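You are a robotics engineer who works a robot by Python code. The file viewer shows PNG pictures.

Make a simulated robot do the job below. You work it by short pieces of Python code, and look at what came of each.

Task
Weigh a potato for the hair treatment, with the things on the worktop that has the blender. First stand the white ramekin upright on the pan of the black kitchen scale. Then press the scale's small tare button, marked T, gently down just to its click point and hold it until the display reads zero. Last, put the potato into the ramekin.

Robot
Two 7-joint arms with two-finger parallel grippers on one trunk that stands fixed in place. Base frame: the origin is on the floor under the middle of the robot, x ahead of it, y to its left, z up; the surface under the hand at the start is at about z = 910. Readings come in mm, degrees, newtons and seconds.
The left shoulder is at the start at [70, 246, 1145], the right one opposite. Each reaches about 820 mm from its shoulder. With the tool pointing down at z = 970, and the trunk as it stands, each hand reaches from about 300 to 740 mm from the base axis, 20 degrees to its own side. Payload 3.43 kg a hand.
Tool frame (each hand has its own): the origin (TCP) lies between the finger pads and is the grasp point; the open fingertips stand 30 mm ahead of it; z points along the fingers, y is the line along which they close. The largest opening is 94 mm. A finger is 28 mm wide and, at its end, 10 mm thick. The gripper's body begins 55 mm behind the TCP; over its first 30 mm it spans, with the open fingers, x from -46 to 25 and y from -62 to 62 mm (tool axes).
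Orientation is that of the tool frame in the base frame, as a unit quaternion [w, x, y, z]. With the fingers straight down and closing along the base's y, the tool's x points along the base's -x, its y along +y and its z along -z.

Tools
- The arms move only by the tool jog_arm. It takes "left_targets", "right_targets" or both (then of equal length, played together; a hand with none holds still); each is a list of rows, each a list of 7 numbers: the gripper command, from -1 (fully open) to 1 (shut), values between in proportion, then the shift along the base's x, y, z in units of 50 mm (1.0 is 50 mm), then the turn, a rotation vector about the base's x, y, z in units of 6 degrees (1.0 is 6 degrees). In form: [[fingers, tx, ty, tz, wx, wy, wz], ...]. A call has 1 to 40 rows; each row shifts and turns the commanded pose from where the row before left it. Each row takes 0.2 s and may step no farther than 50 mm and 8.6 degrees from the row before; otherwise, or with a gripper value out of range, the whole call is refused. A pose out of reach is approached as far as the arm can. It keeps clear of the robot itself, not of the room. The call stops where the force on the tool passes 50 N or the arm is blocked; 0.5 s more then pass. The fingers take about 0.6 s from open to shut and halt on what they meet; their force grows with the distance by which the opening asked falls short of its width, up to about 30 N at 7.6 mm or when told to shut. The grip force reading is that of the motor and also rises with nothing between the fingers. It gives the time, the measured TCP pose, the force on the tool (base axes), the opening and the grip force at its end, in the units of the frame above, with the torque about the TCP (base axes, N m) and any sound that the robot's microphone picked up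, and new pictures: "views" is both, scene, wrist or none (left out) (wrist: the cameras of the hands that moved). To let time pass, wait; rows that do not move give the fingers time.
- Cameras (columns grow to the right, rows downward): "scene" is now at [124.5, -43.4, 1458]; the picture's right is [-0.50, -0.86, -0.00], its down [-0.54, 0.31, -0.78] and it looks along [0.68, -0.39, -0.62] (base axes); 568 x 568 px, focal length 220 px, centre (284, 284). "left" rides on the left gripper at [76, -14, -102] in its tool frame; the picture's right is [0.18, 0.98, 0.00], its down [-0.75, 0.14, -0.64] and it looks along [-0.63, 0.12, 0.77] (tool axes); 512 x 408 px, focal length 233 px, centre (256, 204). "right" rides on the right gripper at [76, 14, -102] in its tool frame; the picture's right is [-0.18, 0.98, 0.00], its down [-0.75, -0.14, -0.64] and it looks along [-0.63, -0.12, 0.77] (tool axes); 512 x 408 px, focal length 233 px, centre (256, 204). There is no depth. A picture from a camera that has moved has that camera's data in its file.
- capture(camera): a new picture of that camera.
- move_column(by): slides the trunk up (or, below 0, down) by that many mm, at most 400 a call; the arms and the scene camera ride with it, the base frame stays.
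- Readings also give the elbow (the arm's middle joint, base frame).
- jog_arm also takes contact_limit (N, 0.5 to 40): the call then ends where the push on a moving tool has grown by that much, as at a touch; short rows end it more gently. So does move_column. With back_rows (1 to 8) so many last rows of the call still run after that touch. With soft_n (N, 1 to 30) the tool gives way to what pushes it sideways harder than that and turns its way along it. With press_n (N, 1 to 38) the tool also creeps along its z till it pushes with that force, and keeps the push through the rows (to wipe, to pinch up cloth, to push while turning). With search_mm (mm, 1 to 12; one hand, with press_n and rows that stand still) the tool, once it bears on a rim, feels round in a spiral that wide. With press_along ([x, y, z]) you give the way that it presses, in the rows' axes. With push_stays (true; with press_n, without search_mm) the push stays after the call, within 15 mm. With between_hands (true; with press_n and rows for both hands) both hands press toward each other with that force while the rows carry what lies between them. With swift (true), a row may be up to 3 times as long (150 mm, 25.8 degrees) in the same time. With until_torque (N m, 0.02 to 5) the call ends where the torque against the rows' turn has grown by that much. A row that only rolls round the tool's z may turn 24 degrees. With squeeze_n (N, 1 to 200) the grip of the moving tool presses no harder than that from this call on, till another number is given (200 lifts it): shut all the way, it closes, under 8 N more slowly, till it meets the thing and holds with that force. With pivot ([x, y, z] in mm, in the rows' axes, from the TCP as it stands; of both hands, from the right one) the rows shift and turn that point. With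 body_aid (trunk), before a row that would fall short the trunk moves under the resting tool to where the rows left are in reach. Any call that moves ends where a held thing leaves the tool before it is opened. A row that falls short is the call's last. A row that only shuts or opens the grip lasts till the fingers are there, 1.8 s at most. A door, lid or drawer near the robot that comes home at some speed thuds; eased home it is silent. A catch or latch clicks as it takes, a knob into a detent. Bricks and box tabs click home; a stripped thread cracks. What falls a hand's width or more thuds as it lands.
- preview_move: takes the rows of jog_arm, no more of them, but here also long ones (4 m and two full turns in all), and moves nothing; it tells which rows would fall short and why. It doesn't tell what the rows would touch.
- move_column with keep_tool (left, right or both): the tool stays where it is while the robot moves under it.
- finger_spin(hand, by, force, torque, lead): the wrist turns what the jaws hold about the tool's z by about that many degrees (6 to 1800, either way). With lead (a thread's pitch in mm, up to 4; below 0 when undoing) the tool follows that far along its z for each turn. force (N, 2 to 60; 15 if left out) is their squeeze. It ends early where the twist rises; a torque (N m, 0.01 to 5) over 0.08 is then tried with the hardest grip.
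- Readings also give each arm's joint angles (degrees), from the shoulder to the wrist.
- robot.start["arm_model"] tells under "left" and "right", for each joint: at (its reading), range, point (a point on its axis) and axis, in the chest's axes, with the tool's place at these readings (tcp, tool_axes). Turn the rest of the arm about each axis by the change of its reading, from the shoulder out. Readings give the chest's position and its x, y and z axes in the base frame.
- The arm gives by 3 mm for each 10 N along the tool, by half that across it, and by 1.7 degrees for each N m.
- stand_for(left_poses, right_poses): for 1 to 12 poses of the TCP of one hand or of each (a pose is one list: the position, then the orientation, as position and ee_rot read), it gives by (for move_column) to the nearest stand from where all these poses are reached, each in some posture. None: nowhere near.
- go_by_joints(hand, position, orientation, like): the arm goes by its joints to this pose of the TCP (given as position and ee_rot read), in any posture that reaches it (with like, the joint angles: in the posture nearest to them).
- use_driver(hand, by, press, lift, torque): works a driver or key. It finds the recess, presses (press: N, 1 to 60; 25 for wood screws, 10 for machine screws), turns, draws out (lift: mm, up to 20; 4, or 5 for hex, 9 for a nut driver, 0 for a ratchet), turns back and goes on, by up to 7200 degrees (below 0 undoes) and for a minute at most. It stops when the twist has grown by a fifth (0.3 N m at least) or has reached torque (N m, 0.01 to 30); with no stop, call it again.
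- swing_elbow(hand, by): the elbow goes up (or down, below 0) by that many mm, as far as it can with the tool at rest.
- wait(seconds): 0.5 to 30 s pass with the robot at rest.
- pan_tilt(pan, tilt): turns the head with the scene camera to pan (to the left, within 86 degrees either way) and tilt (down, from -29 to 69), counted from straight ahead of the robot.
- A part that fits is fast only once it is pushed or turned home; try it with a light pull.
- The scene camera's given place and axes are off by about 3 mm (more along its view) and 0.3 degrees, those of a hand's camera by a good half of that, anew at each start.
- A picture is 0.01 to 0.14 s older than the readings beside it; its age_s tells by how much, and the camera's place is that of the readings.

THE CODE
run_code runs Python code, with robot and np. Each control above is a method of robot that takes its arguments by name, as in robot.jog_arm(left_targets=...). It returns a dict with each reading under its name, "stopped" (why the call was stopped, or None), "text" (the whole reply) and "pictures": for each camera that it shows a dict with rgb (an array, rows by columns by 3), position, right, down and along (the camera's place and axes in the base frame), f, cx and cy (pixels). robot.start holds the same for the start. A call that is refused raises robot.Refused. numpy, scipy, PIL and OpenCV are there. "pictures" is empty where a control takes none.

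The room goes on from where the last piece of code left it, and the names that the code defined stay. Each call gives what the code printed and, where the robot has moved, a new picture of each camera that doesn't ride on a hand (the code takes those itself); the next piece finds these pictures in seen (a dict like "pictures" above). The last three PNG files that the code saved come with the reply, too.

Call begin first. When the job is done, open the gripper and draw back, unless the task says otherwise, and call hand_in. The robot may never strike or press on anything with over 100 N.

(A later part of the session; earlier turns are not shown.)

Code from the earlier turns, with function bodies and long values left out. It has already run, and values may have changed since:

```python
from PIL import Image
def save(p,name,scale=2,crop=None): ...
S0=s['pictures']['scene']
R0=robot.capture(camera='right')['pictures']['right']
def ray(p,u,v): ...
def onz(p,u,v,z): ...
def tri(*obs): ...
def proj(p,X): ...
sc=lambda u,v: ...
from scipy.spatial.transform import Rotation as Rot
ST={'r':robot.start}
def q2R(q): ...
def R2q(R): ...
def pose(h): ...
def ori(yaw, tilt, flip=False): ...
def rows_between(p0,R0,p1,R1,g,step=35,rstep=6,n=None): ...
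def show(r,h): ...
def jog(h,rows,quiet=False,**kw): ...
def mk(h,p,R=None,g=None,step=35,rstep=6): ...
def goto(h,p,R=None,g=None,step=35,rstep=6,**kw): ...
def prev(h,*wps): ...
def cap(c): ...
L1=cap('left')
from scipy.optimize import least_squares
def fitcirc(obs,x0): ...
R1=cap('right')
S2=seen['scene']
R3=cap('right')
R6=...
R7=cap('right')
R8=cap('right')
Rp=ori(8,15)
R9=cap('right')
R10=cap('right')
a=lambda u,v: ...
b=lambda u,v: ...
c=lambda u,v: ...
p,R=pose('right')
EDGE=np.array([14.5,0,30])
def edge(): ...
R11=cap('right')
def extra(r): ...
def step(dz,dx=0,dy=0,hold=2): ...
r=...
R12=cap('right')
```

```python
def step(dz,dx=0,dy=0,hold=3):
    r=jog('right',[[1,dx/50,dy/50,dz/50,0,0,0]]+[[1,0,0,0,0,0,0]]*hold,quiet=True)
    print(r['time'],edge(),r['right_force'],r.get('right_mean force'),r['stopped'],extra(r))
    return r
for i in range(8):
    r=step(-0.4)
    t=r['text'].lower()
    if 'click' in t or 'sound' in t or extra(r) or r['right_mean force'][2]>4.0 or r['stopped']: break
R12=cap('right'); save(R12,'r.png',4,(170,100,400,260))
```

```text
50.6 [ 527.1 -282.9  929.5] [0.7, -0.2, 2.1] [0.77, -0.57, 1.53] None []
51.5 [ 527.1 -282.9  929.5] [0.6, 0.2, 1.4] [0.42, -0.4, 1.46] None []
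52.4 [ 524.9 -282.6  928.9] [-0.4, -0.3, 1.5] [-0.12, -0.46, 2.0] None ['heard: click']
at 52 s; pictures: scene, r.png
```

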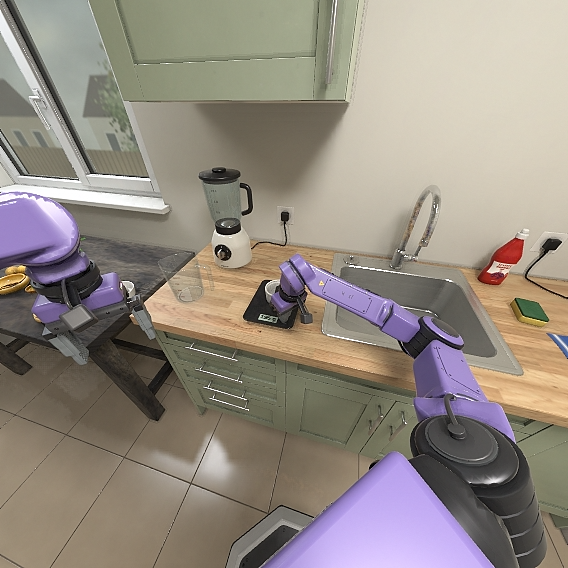

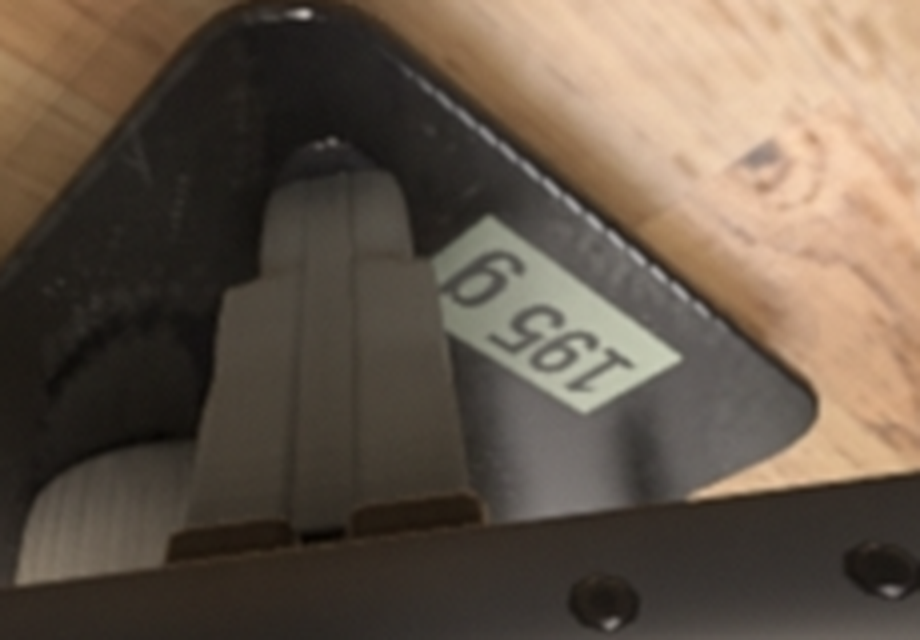

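```python
ims=[]
for i in range(3):
    r=robot.wait(seconds=0.5); ST['r']=r
    print(r['time'],edge(),r['right_force'],r.get('right_mean force'),extra(r))
    ims.append(cap('right')['rgb'][120:220,225:355])
Image.fromarray(np.hstack(ims).astype(np.uint8)).resize((390*3,300),Image.LANCZOS).save('r.png')
```

```text
52.9 [ 525.  -282.6  929. ] [0.0, -0.3, 1.6] [-0.84, -0.98, 1.38] []
53.4 [ 525.  -282.6  928.9] [-0.4, -1.7, 2.1] [-0.84, -0.5, 1.89] []
53.9 [ 525.  -282.6  928.9] [-0.3, -0.7, 1.9] [-0.14, -1.11, 1.93] []
at 54 s; pictures: scene, r.png
```

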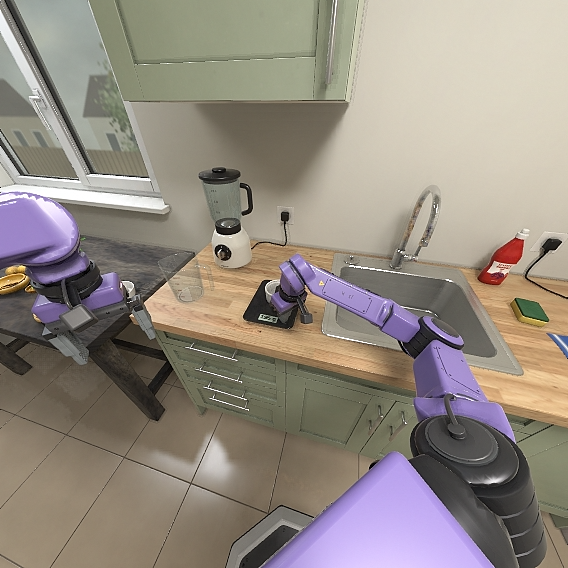

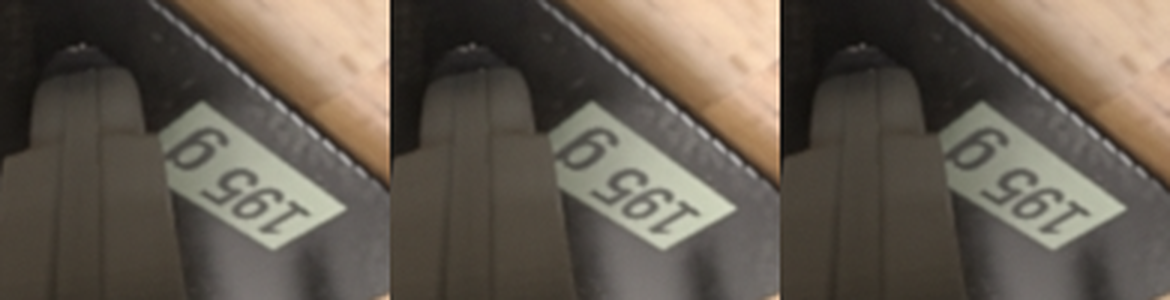

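```python
def watch(n=3,s=0.7):
    ims=[]
    for i in range(n):
        r=robot.wait(seconds=s); ST['r']=r
        print(r['time'],edge(),r['right_force'],r.get('right_mean force'),extra(r))
        ims.append(cap('right')['rgb'][120:220,225:355])
    Image.fromarray(np.hstack(ims).astype(np.uint8)).resize((130*n*3,300),Image.LANCZOS).save('r.png')
watch()
```

```text
54.6 [ 525.  -282.6  928.9] [0.5, -0.1, 1.6] [-0.24, -1.01, 1.59] []
55.3 [ 525.  -282.6  928.9] [0.1, -0.8, 2.6] [-0.63, -0.8, 2.04] []
56.0 [ 525.  -282.6  928.9] [-0.8, -1.9, 1.7] [-0.64, -0.77, 1.71] []
at 56 s; pictures: scene, r.png
```

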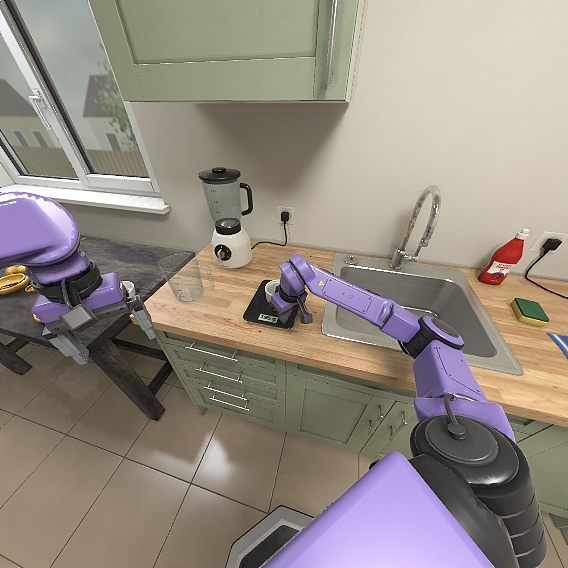

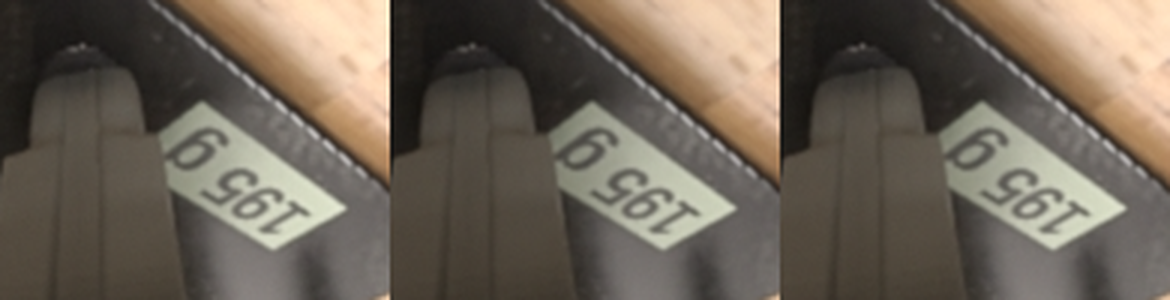

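```python
r=step(-0.4)
watch(3,0.6)
```

```text
56.9 [ 525.  -282.5  928.6] [0.9, 0.6, 2.9] [0.58, -0.33, 2.29] None []
57.5 [ 525.  -282.5  928.5] [-0.6, -1.1, 2.0] [0.56, 0.19, 2.57] []
58.1 [ 525.  -282.5  928.5] [-0.1, -0.2, 1.9] [0.33, -0.28, 1.99] []
58.7 [ 525.  -282.5  928.5] [-0.3, -1.2, 1.5] [0.55, 0.09, 1.71] []
at 59 s; pictures: scene, r.png
```

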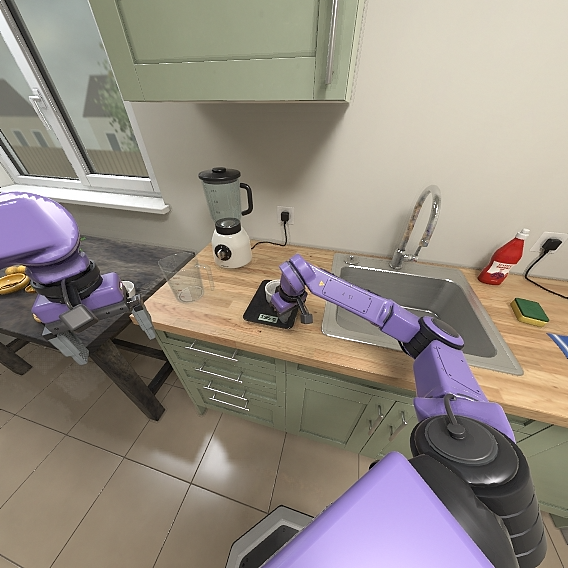

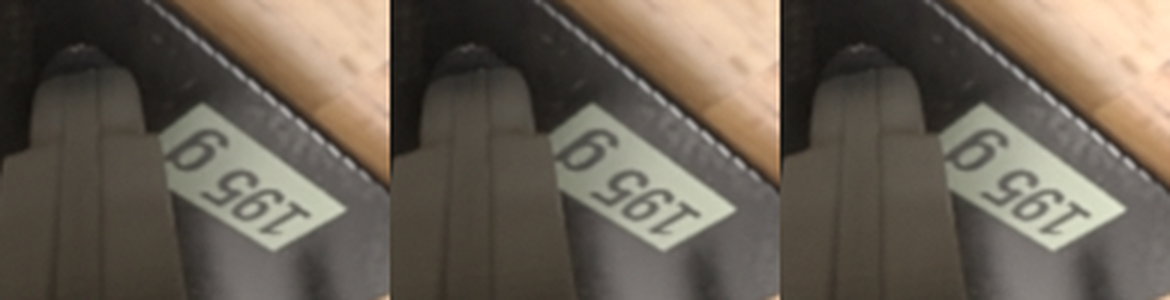

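```python
r=step(-0.4)
watch(3,0.7)
```

```text
59.6 [ 525.9 -281.2  927.8] [-0.5, 0.1, 2.3] [0.55, 0.07, 2.33] None []
60.3 [ 525.9 -281.2  927.8] [0.2, -0.3, 2.1] [0.67, 0.17, 2.67] []
61.0 [ 525.9 -281.2  927.8] [-0.4, -0.2, 2.1] [0.57, 0.04, 2.56] []
61.7 [ 525.9 -281.2  927.8] [0.8, 0.5, 2.8] [0.56, 0.06, 2.53] []
at 62 s; pictures: scene, r.png
```

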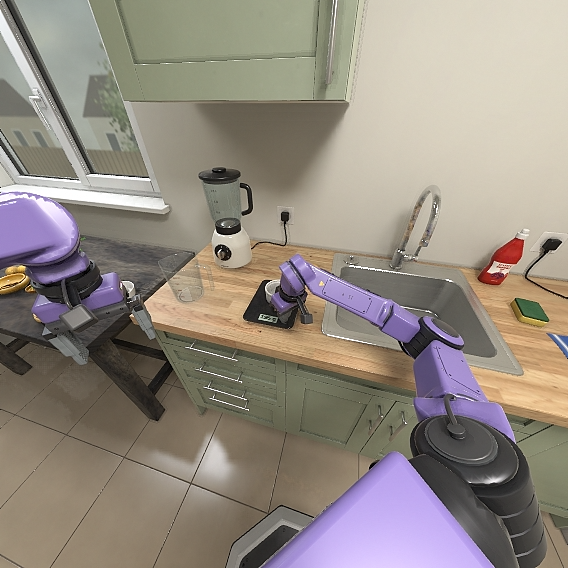

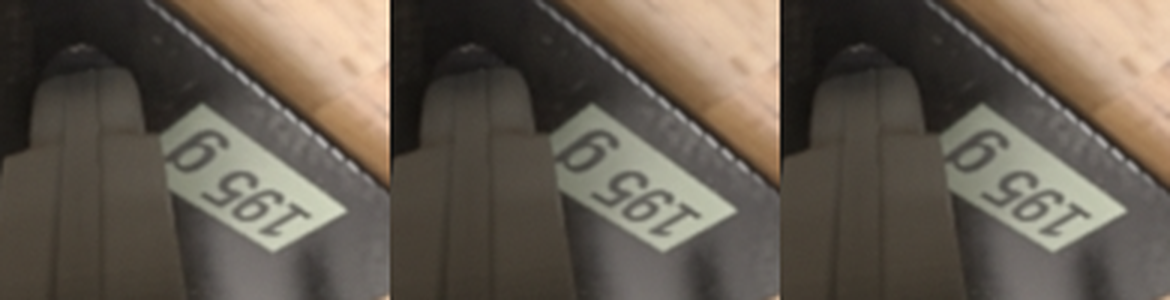

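```python
r=step(-0.4)
watch(3,0.7)
save(cap('right'),'r2.png',10,(215,115,295,185))
```

```text
62.6 [ 525.9 -281.2  927.7] [1.3, 0.7, 3.2] [0.27, -0.3, 2.84] None []
63.3 [ 525.9 -281.2  927.7] [1.1, 0.4, 3.4] [0.58, 0.03, 2.93] []
64.0 [ 525.9 -281.2  927.7] [0.8, 1.1, 3.5] [0.46, -0.05, 2.94] []
64.7 [ 525.9 -281.2  927.7] [1.0, -0.5, 3.6] [0.74, 0.01, 3.08] []
at 65 s; pictures: scene, r.png, r2.png
```

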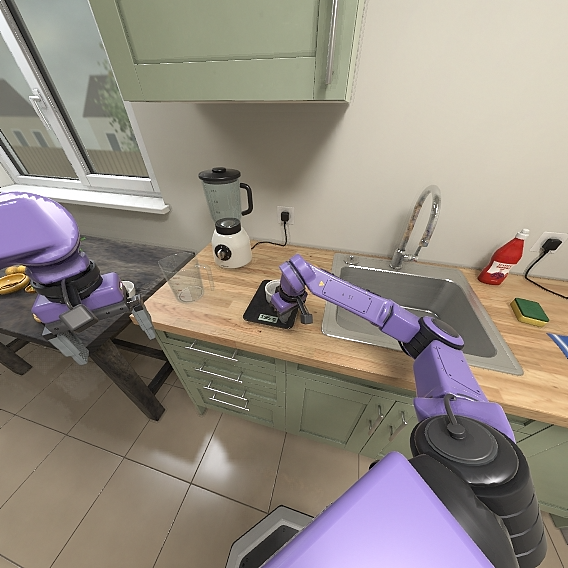

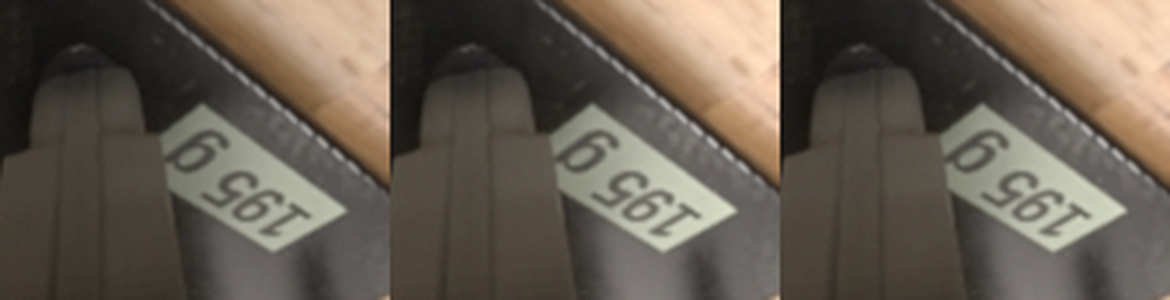

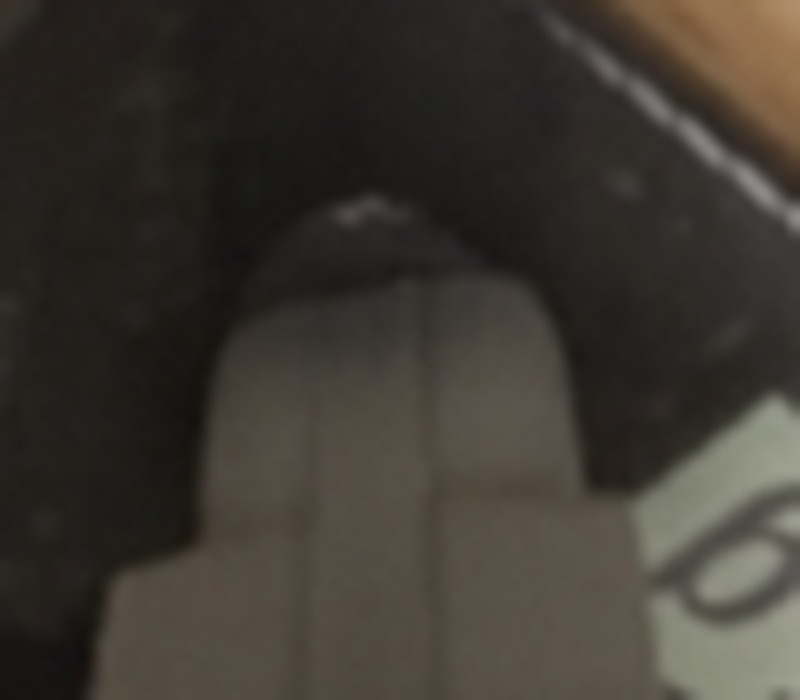

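```python
r=step(-0.4)
watch(3,0.7)
```

```text
65.6 [ 526.  -281.2  927.7] [0.0, 0.4, 4.9] [0.46, -0.37, 4.95] None []
66.3 [ 526.  -281.2  927.7] [0.1, 0.3, 4.9] [0.46, -0.38, 5.01] []
67.0 [ 526.  -281.2  927.7] [-0.1, -0.4, 5.1] [0.08, -0.37, 4.77] []
67.7 [ 526.  -281.2  927.7] [0.9, 0.7, 4.8] [0.21, -0.16, 4.43] []
at 68 s; pictures: scene, r.png
```

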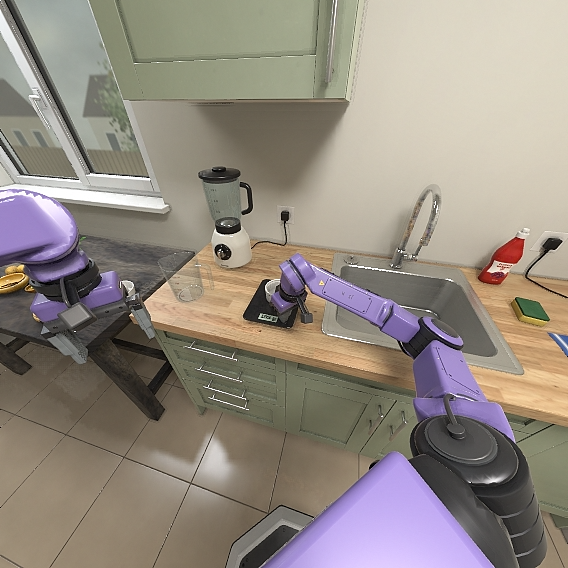

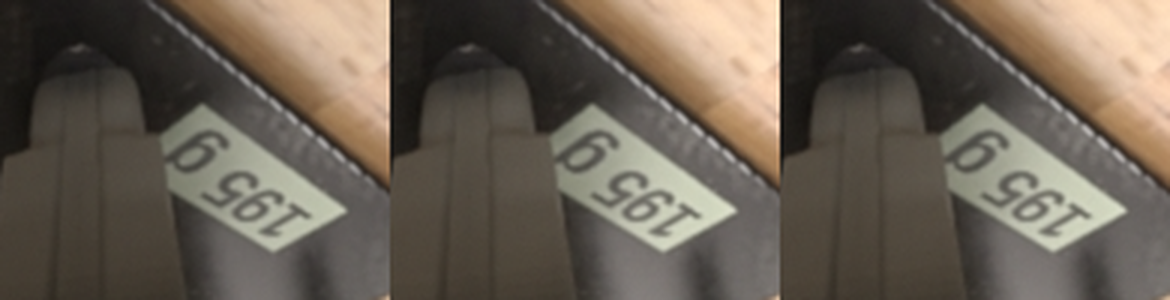

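```python
save(seen['scene'],'s.png',12,(240,290,310,340))
ims=[]
for dz in (0.8,0.8,0.8,0.8,1,1.5,3):
    r=step(dz,hold=2); ims.append(cap('right')['rgb'][120:220,225:355])
r=robot.wait(seconds=1); ST['r']=r; print(extra(r)); ims.append(cap('right')['rgb'][120:220,225:355])
Image.fromarray(np.vstack([np.hstack(ims[:4]),np.hstack(ims[4:])]).astype(np.uint8)).resize((1300,500),Image.LANCZOS).save('r.png')
```

```text
68.4 [ 525.9 -281.2  927.7] [0.0, -0.1, 2.5] [0.01, -0.7, 2.74] None []
69.1 [ 525.9 -281.2  927.7] [0.7, -0.7, 3.8] [-0.09, -0.68, 2.62] None []
69.8 [ 527.  -281.9  929. ] [0.8, 0.0, 1.9] [-0.08, 0.55, 1.62] None []
70.5 [ 527.  -282.   929.5] [1.2, -0.2, 1.5] [-0.01, -0.29, 1.22] None []
71.2 [ 526.3 -282.   931.1] [-0.6, 0.4, -0.2] [-0.2, 0.27, 0.18] None []
71.9 [ 527.4 -283.6  932.6] [0.0, 0.1, -0.5] [-0.19, -0.31, 0.21] None []
72.6 [ 525.9 -283.4  936.2] [0.1, 0.1, -1.2] [0.11, 0.17, -0.33] None []
[]
at 74 s; pictures: scene, s.png, r.png
```

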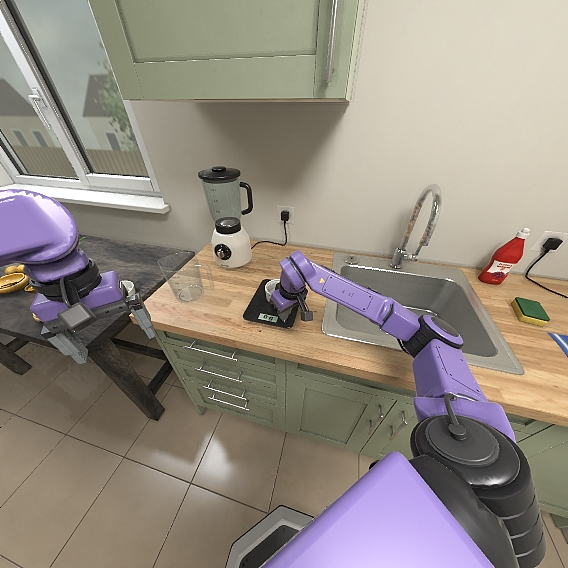

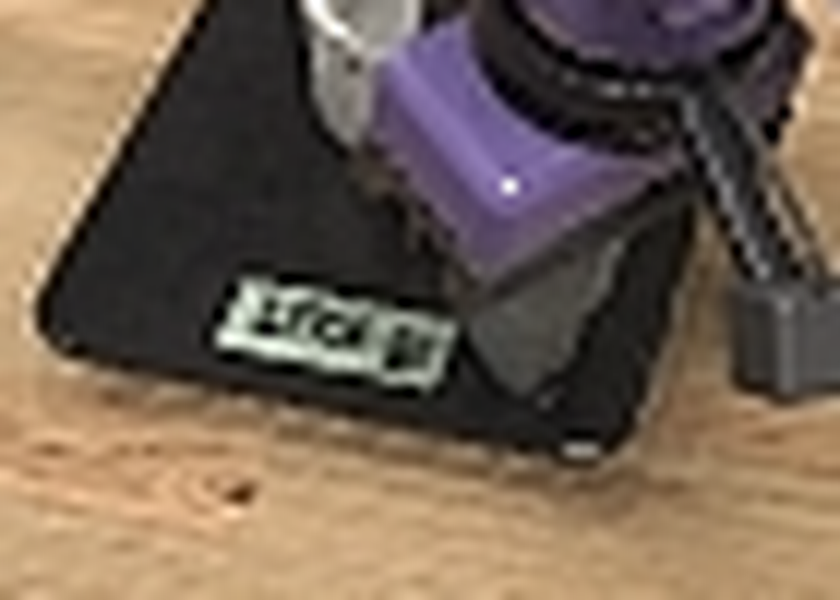

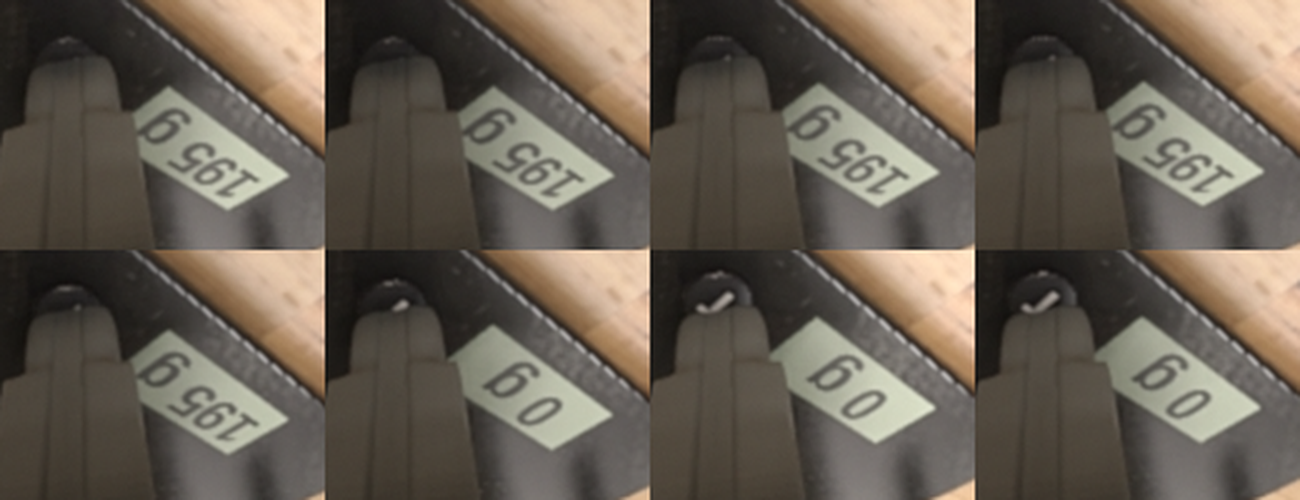

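```python
import cv2
p,_=pose('right')
r=goto('right',p+[0,0,30],Rp,step=10,quiet=True)
r=goto('right',[545,-330,1060],ori(8,20),step=20)
R13=cap('right'); save(R13,'r.png')
def potato_contour(P,X=(727,-530,925),win=60):
    u,v=proj(P,X); im=P['rgb'].astype(np.uint8)
    hsv=cv2.cvtColor(cv2.GaussianBlur(im,(3,3),0),cv2.COLOR_RGB2HSV)
    m=((hsv[...,1]>155)&(hsv[...,0]>12)&(hsv[...,0]<28)&(hsv[...,2]>60)).astype(np.uint8)
    m=cv2.morphologyEx(m,cv2.MORPH_OPEN,np.ones((3,3),np.uint8))
    n,lab=cv2.connectedComponents(m); k=lab[int(v),int(u)]
    if k==0: return None
    c=max(cv2.findContours((lab==k).astype(np.uint8),cv2.RETR_EXTERNAL,cv2.CHAIN_APPROX_NONE)[0],key=len)[:,0,:]
    return c
views=[R0,R6,R7,R8,R9,R13,S0]
tiles=[];cs=[]
for P in views:
    c=potato_contour(P); cs.append(c); u,v=proj(P,(727,-530,925)).astype(int)
    im=P['rgb'].astype(np.uint8).copy()
    if c is not None: im[c[:,1],c[:,0]]=(0,0,255)
    tiles.append(np.array(Image.fromarray(im).crop((u-50,v-50,u+50,v+50)).resize((300,300))))
tiles.append(np.zeros_like(tiles[0]))
Image.fromarray(np.vstack([np.hstack(tiles[:4]),np.hstack(tiles[4:])])).save('p.png')
```

```text
t 76.1 stopped None
  right position [546.0, -329.9, 1061.3]
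  right ee_rot [0.171, -0.07, 0.983, 0.012]
  right force [-0.1, 0.2, 0.0]
  right wrist_torque [0.0, 0.01, 0.01]
  right width 0.0
  right grasp_force 20.7
  right joint angles [64.8, 61.1, 137.6, 103.6, 31.5, 123.0, 162.2]
  right elbow [219.7, -489.7, 1092.5]
  | right joints allow a turn about the tool's z of: [10.0, -350.0]
  | chest position: [1.2, -0.4, 1139.8]
at 76 s; pictures: scene, r.png, p.png
```

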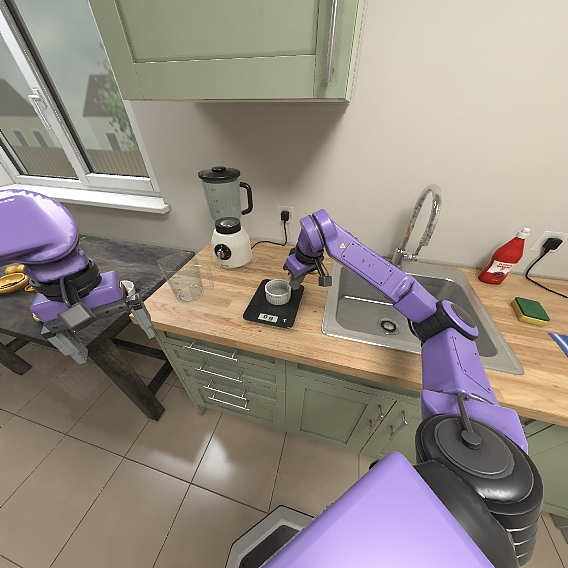

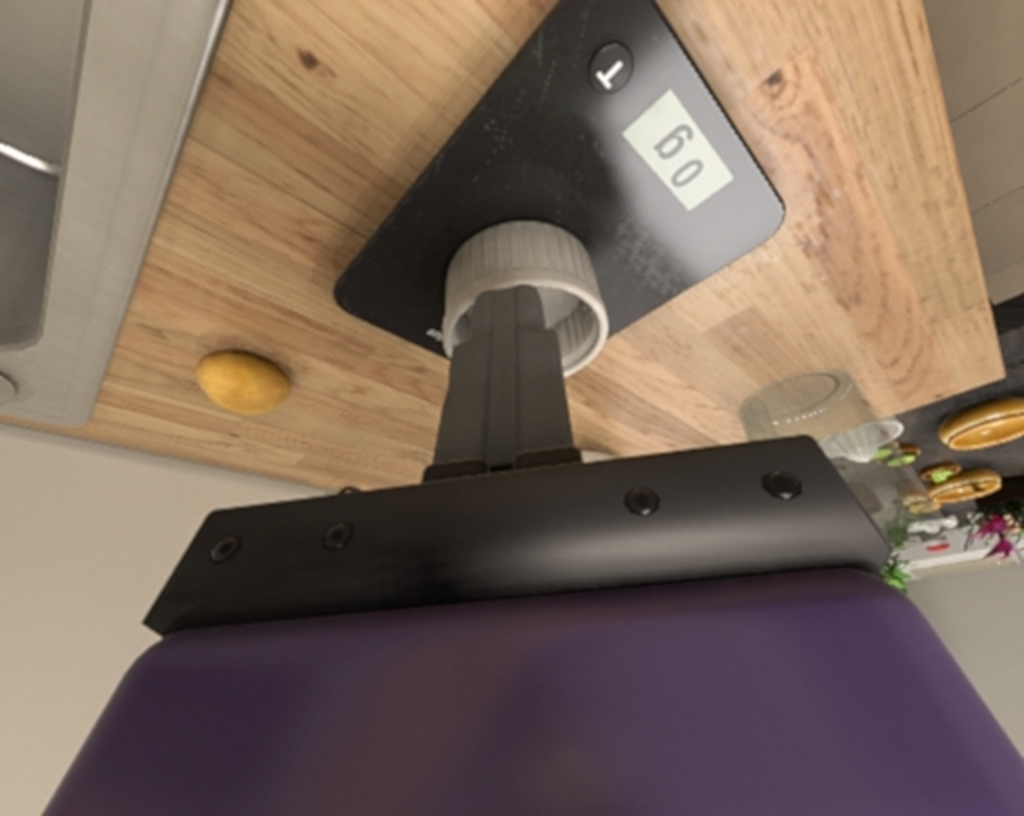

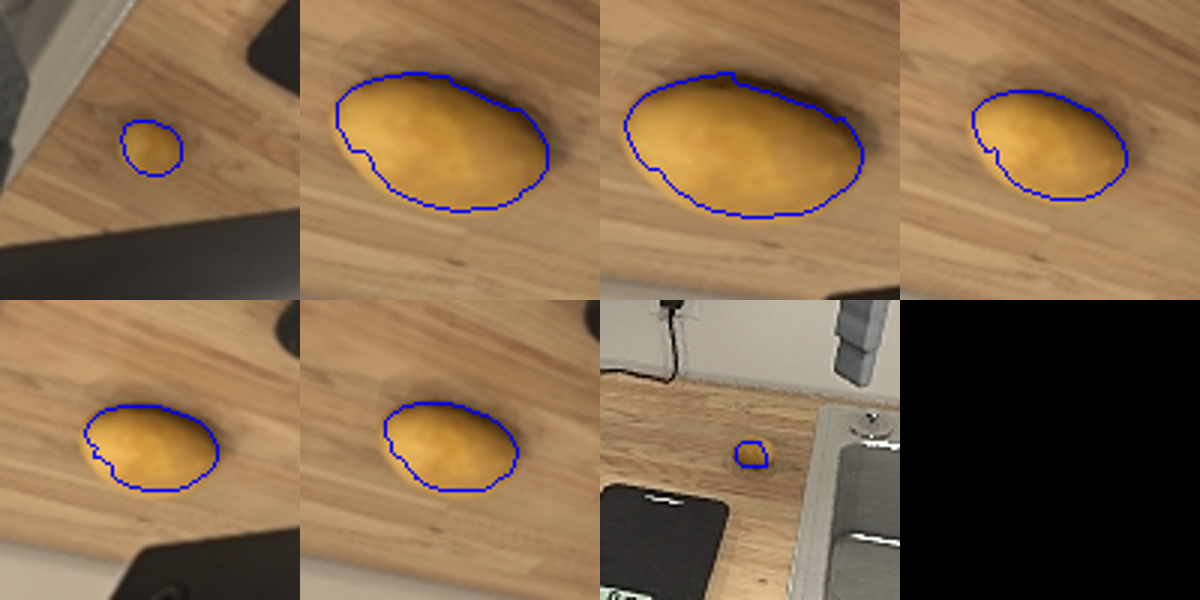

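```python
def fitpot(views,cs,x0):
    rays=[ray(P,u+.5,v+.5) for P,c in zip(views,cs) if c is not None for u,v in c[::2]]
    O=np.array([a for a,b in rays]);D=np.array([b for a,b in rays])
    def f(x):
        Ri=Rot.from_euler('z',-x[6]).as_matrix(); s=x[3:6]
        o=((O-x[:3])@Ri.T)/s; d=(D@Ri.T)/s; d/=np.linalg.norm(d,axis=1)[:,None]
        return np.r_[(np.linalg.norm(np.cross(o,d),axis=1)-1)*20,3*(x[2]-x[5]-910)]
    s=least_squares(f,x0,loss='soft_l1'); return s.x[:6],np.degrees(s.x[6]),np.std(s.fun)
print(fitpot(views[:6],cs[:6],[727,-530,928,28,20,18,0.8]))
for yaw in (10,0,-10,-20,-30,-45):
    for t in (28,35):
        print(yaw,t,end=' ')
        prev('right',([690,-515,1020],ori(yaw,t)),([720,-528,945],ori(yaw,t)))
```

```text
(array([ 720.8, -524.8,  927.5,   29.7,   23.6,   19.6]), np.float64(35.599189121295275), np.float64(1.2364507898477972))
10 28 6 right hand would fall short: row 6 (row 6: the arm is stretched; short by 17.0 mm and 0.0 degrees; no clear posture reaches the last pose from here; it does with the tool turned by [-15.0, -24.0, -10.0] degrees about the base axes; with body_aid the robot looks for a place from which the rows are in reach)
10 35 6 every row is in reach
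0 28 6 every row is in reach
0 35 6 every row is in reach
-10 28 6 every row is in reach
-10 35 6 every row is in reach
-20 28 6 every row is in reach
-20 35 6 every row is in reach
-30 28 6 every row is in reach
-30 35 6 right hand would fall short: row 4, 5, 6 (row 4: joint 3, 7 at its end (1 is at the shoulder); short by 58.0 mm and 10.0 degrees; another posture of the arm reaches the last pose; with body_aid the robot looks for a place from which the rows are in reach)
-45 28 7 right hand would fall short: row 4, 5, 6, 7 (row 4: joint 3, 7 at its end (1 is at the shoulder); short by 23.0 mm and 6.0 degrees; another posture of the arm reaches the last pose; with body_aid the robot looks for a place from which the rows are in reach)
-45 35 7 right hand would fall short: row 3, 4, 5, 6, 7 (row 3: joint 3, 7 at its end (1 is at the shoulder); short by 11.0 mm and 3.0 degrees; another posture of the arm reaches the last pose; with body_aid the robot looks for a place from which the rows are in reach)
at 76 s; pictures: scene
```

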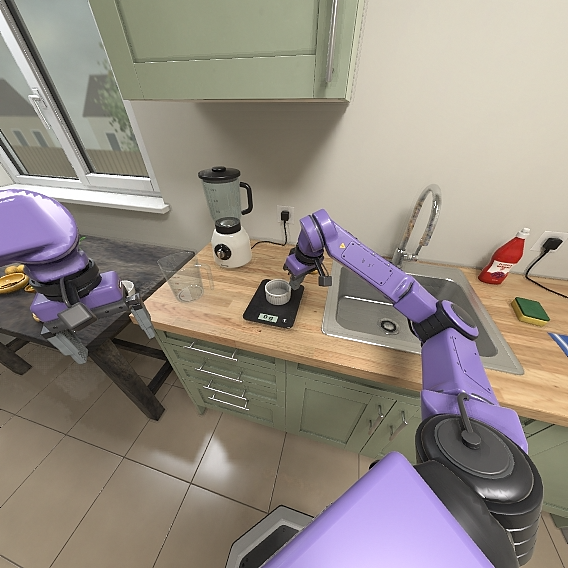

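```python
base=onz(S2,395,266,915); print('tap base',base, tri((S2,395,266),(R0,76,186)))
n=np.array([0.703,-0.711,0]); t=np.array([0.711,0.703,0])
for uv in [(424,244),(433,188),(438,205),(410,222)]:
    o,d=ray(S2,*uv); s=((base-o)@t)/(d@t); print(uv,o+s*d)
save(S2,'s.png',6,(330,170,480,300))
for yaw,t_ in ((5,32),(10,33),(15,36)):
    prev('right',([680,-515,1020],ori(yaw,t_)),([712,-526,945],ori(yaw,t_)))
```

```text
tap base [ 578.3 -872.9  915. ] (array([ 588.4, -894.9,  901.5]), [1.7, 1.7])
(424, 244) [ 437.1 -730.1 1127.5]
(433, 188) [ 519.2 -813.2 1263.2]
(438, 205) [ 452.6 -745.8 1241.3]
(410, 222) [ 591.8 -886.6 1109.8]
6 every row is in reach
6 every row is in reach
6 every row is in reach
at 76 s; pictures: scene, s.png
```

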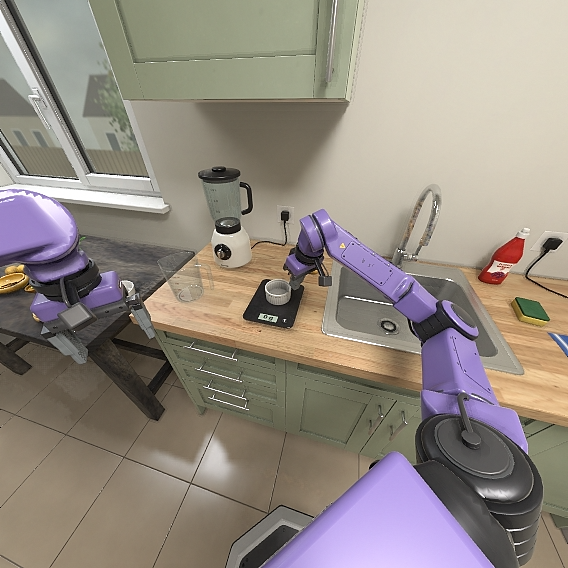

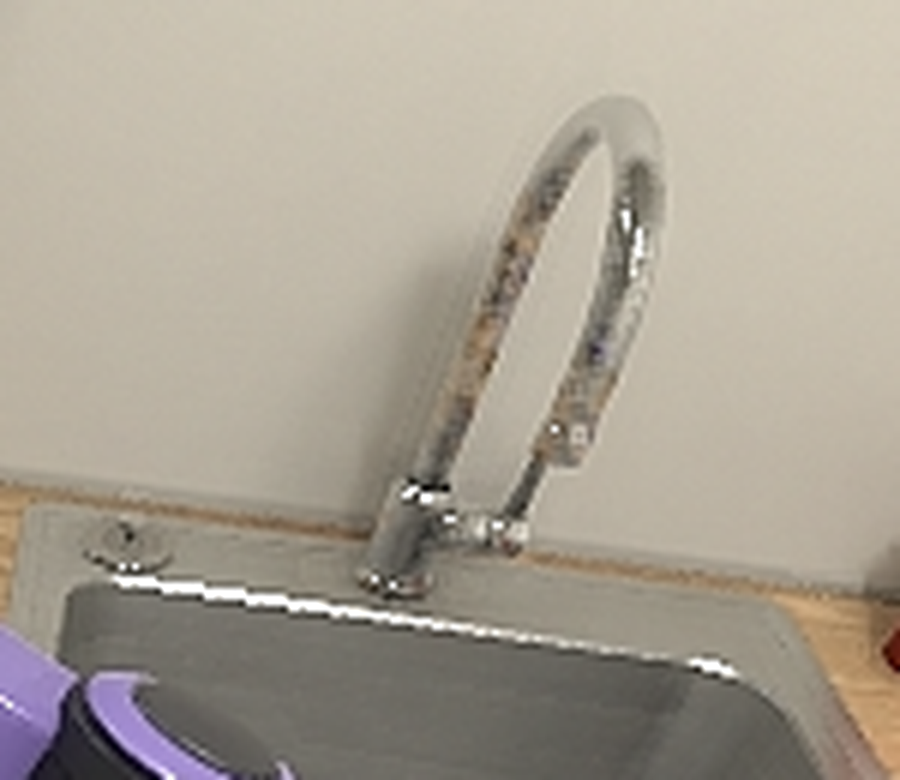

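```python
Rq=ori(8,33)
r=goto('right',[650,-490,1060],ori(8,27),g=-0.7,step=25,quiet=True)
R14=cap('right')
r=goto('right',[690,-525,1005],Rq,step=15)
R15=cap('right'); save(R15,'r.png'); save(R14,'r0.png')
```

```text
t 80.1 stopped None
  right position [692.5, -524.9, 1007.6]
  right ee_rot [0.283, -0.069, 0.956, 0.022]
  right force [-0.1, -0.5, -0.8]
  right wrist_torque [-0.02, 0.04, 0.01]
  right width 80.0
  right grasp_force 0.1
  right joint angles [77.7, 51.8, 122.7, 46.7, 55.1, 82.4, 137.7]
  right elbow [267.5, -456.7, 1113.7]
  | right joints allow a turn about the tool's z of: [40.0, -310.0]
  | chest position: [0.0, -0.3, 1138.7]
at 80 s; pictures: scene, r.png, r0.png
```

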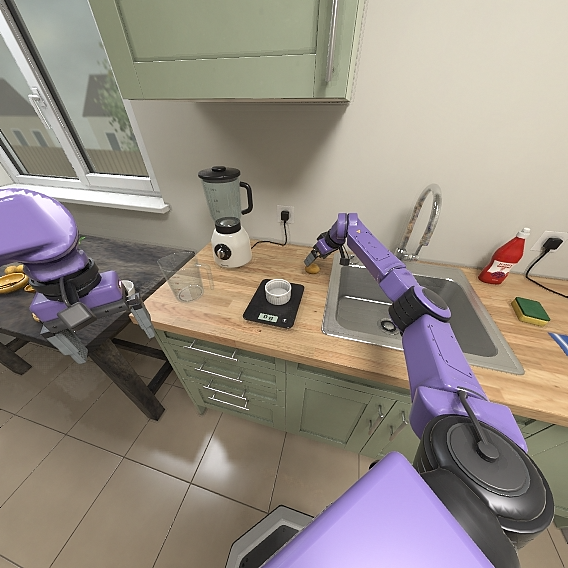

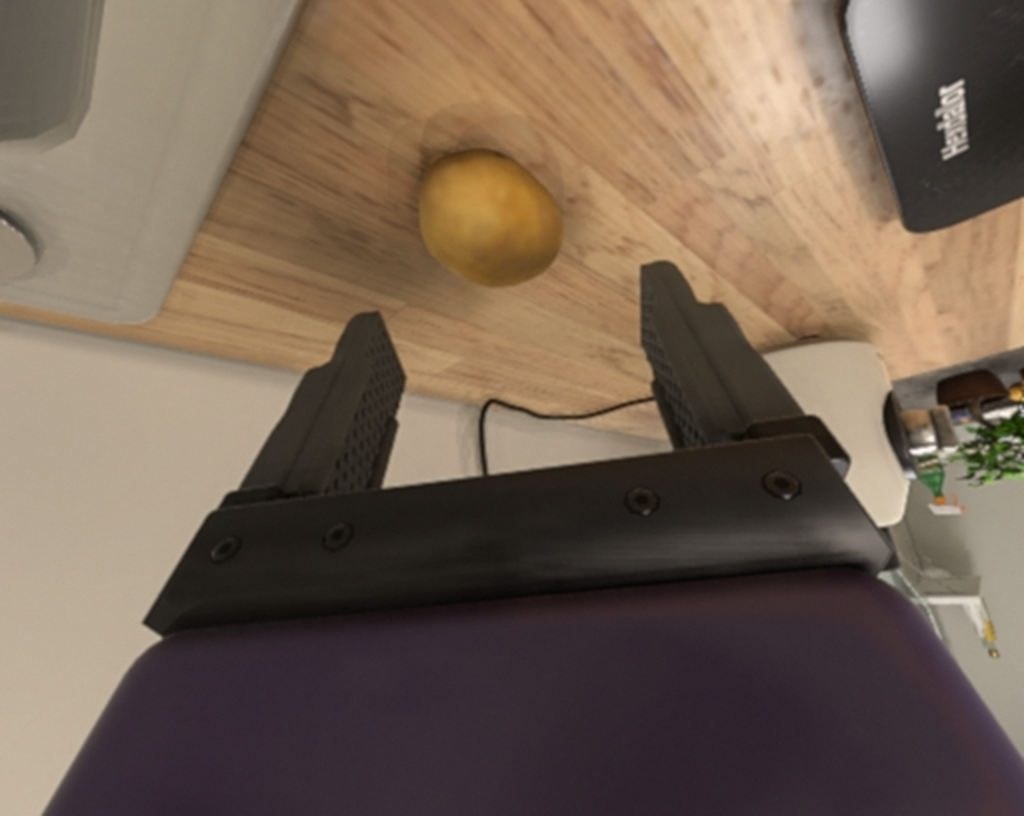

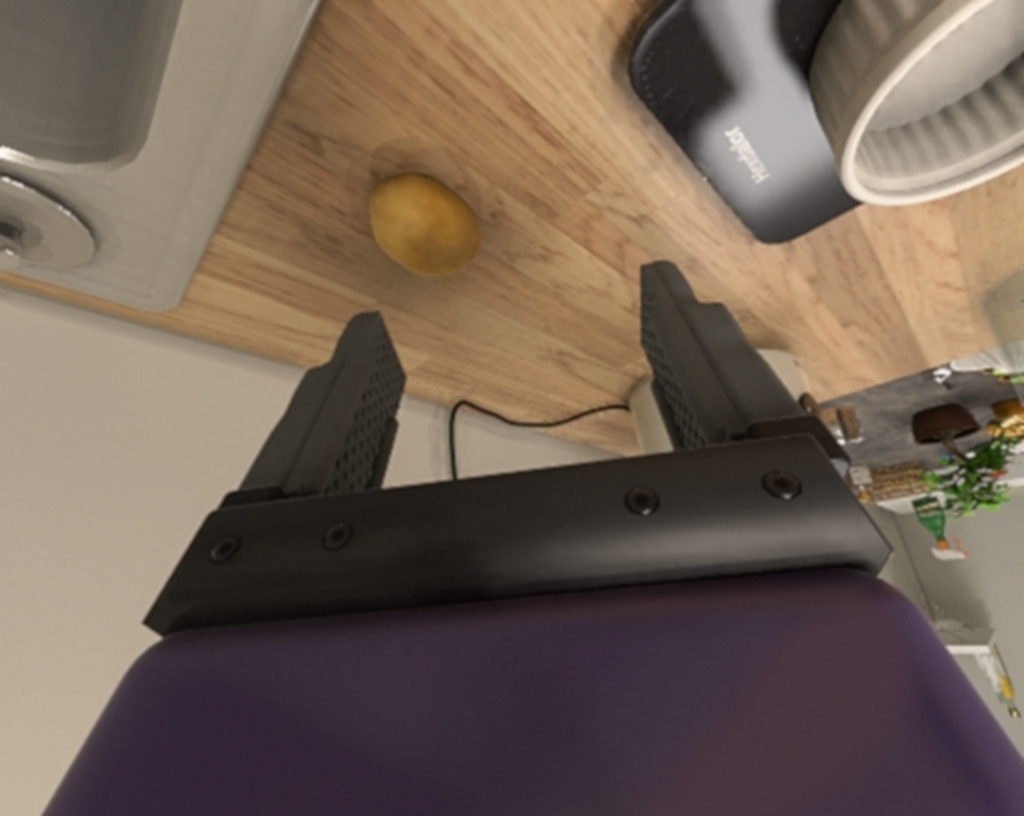

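```python
c15=np.array([(419,205),(426,178),(445,158),(475,149),(505,155),(535,176),(557,203),(564,228),(556,258),(530,279),(497,286),(465,278),(438,259),(423,235)])/2-.5
c14=np.array([(370,210),(376,188),(393,176),(415,173),(440,181),(465,201),(480,225),(479,248),(462,267),(435,276),(408,271),(385,254),(373,232)])/2-.5
rep=lambda c:np.repeat(c,8,axis=0)
print(fitpot(views[:6]+[R15,R14],cs[:6]+[rep(c15),rep(c14)],[727,-530,928,28,20,18,0.8]))
print(fitpot([R6,R7,R15,R14],[cs[1],cs[2],rep(c15),rep(c14)],[727,-530,928,28,20,18,0.8]))
# finger profile from R10 (shut), on plane x=14
Rr=q2R([0.13,-0.07,0.989,0.008]);pr=np.array([521.1,-283.0,995.2])
for uv in [(b(180,775)),(b(75,815)),b(640,712),b(700,718),(R10,218,231),(R10,287,223)]:
    o,d=ray(*uv); o=Rr.inv().apply(o-pr); d=Rr.inv().apply(d); print(o+d*(14.5-o[0])/d[0])
# ramekin rim on the scale
o4=[(R8,u/2,v/2) for u,v in [(471,245),(483,203),(520,171),(575,158),(625,170),(657,200),(658,245),(635,283),(545,315),(500,303),(477,278)]]
o5=[(R14,u/2,v/2) for u,v in [(850,170),(862,125),(900,70),(960,10),(870,198),(915,200),(975,182)]]
print(fitcirc(o4+o5,[641,-317,972,43]))
```

```text
(array([ 721.5, -525.1,  927.5,   30.3,   25.3,   19. ]), np.float64(32.58586899509561), np.float64(1.2225654328297897))
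(array([ 721.7, -525. ,  928.4,   26. ,   31.2,   18.5]), np.float64(117.34453476220715), np.float64(0.9716682176336768))
[14.5 -9.2  3.2]
[ 14.5 -13.8   1.3]
[14.5 11.2  2.1]
[14.5 13.7  0.8]
[ 14.5 -12.9 -40.6]
[ 14.5  13.7 -41.3]
(array([ 639.3, -320.6,  973.3,   43.3]), array([-1.2,  0.3,  0.5, -0.3, -0.8,  0.1, -0.2,  0.7,  0.3,  0.8, -0.2,
       -0.8, -0.8,  0.1,  1.6,  0.1,  0.2, -0.5]))
at 80 s; pictures: none, as the robot has not moved
```

```python
PC=np.array([721.5,-525,928.5])
for yaw,t_ in ((15,33),(20,33),(20,36),(25,36),(25,39),(30,40)):
    R=ori(yaw,t_); tc=PC-R.apply([2,0,21]); print(yaw,t_,tc,end=' ')
    prev('right',(tc+[-10,0,45],R),(tc,R),(tc+[4,-2,0],R))
# inner floor edge (far side) in R1, ramekin centre (709,-113.3)
for z in (914,917,920):
    print(z,[round(float(np.linalg.norm(onz(R1,230+u/6,35+v/6,z)[:2]-[709,-113.3])),1) for u,v in [(135,470),(210,535),(310,555),(420,530),(520,455),(575,350)]])
print('inner rim',[round(float(np.linalg.norm(onz(R1,230+u/6,35+v/6,953)[:2]-[709,-113.3])),1) for u,v in [(110,540),(140,425),(310,278),(430,262),(540,283),(650,420),(630,530)]])
save(R3,'a.png',5,(245,45,440,225))
```

```text
15 33 [ 712.1 -527.5  947.2] 3 every row is in reach
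20 33 [ 712.3 -528.3  947.2] 3 right hand would fall short: row 2, 3 (row 2: the arm is stretched; short by 9.0 mm and 0.0 degrees; no clear posture reaches the last pose from here; it does with the tool turned by [-24.0, -8.0, -16.0] degrees about the base axes; with body_aid the robot looks for a place from which the rows are in reach)
20 36 [ 711.4 -528.7  946.7] 4 every row is in reach
25 36 [ 711.8 -529.5  946.7] 4 right hand would fall short: row 3, 4 (row 3: the arm is stretched; short by 22.0 mm and 0.0 degrees; no clear posture reaches the last pose from here; it does with the tool turned by [-22.0, -10.0, -18.0] degrees about the base axes; with body_aid the robot looks for a place from which the rows are in reach)
25 39 [ 710.9 -529.9  946.1] 4 right hand would fall short: row 3, 4 (row 3: the arm is stretched; short by 5.0 mm and 0.0 degrees; no clear posture reaches the last pose from here; it does with the tool turned by [-21.0, -10.0, -19.0] degrees about the base axes; with body_aid the robot looks for a place from which the rows are in reach)
30 40 [ 711.1 -531.   945.9] 4 right hand would fall short: row 3, 4 (row 3: the arm is stretched; short by 45.0 mm and 0.0 degrees; no clear posture reaches the last pose from here; it does with the tool turned by [-20.0, -11.0, -19.0] degrees about the base axes; with body_aid the robot looks for a place from which the rows are in reach)
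914 [39.9, 40.8, 41.0, 40.9, 40.0, 39.1]
917 [38.9, 38.8, 38.3, 38.1, 37.8, 37.9]
920 [38.1, 36.8, 35.7, 35.4, 35.7, 36.9]
inner rim [40.5, 40.2, 41.2, 40.3, 40.3, 40.3, 40.4]
at 80 s; pictures: scene, a.png
```

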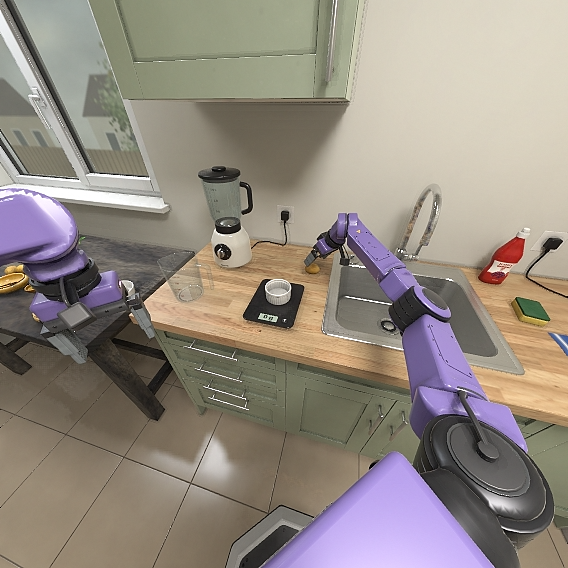

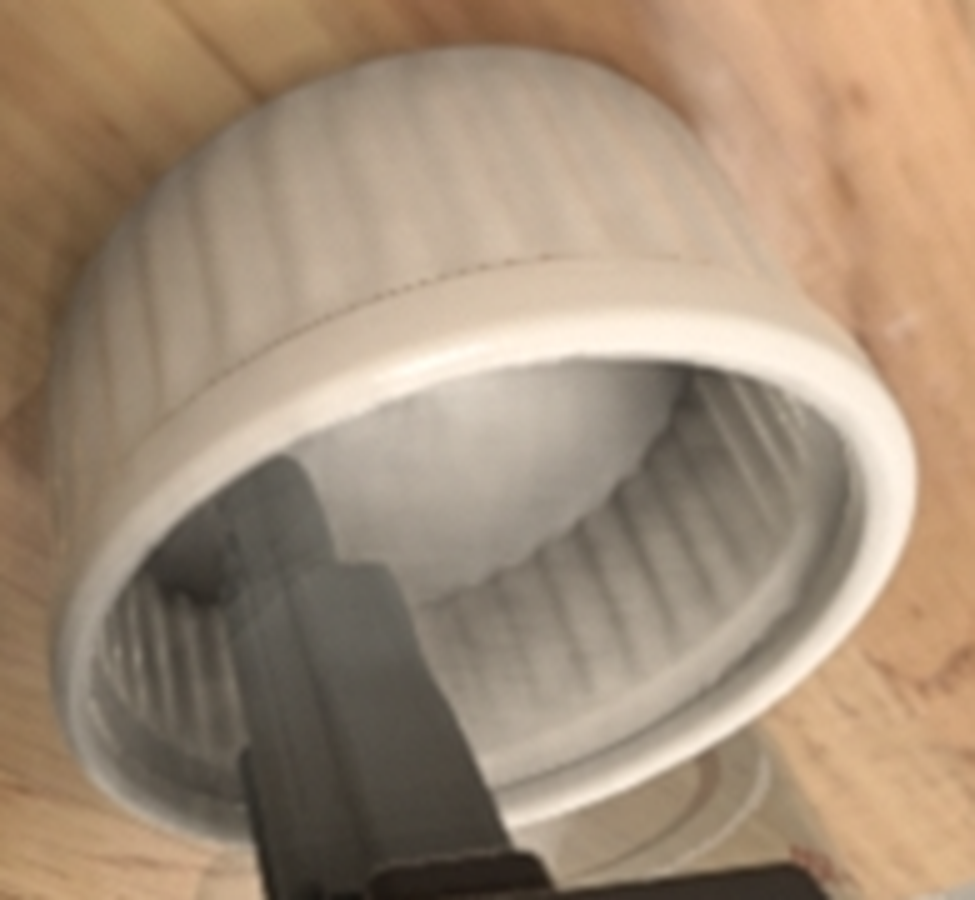

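```python
Rq=ori(15,35); tc=PC-Rq.apply([2,0,21]); print(tc)
r=goto('right',tc+[-14,-4,32],Rq,g=-0.62,step=10,rstep=3)
R16=cap('right'); save(R16,'r0.png')
print(proj(R16,PC)*2)
```

```text
[ 711.4 -527.7  946.8]
t 81.5 stopped None
  right position [696.3, -532.1, 977.8]
  right ee_rot [0.297, -0.122, 0.946, 0.038]
  right force [0.5, 0.9, 0.4]
  right wrist_torque [0.01, -0.01, 0.01]
  right width 75.9
  right grasp_force 0.0
  right joint angles [75.6, 49.4, 124.7, 39.5, 60.8, 79.0, 126.0]
  right elbow [273.2, -450.3, 1101.1]
  | right joints allow a turn about the tool's z of: [50.0, -300.0]
  | chest position: [-0.2, -0.1, 1138.7]
[507.7 278.7]
at 82 s; pictures: scene, r0.png
```

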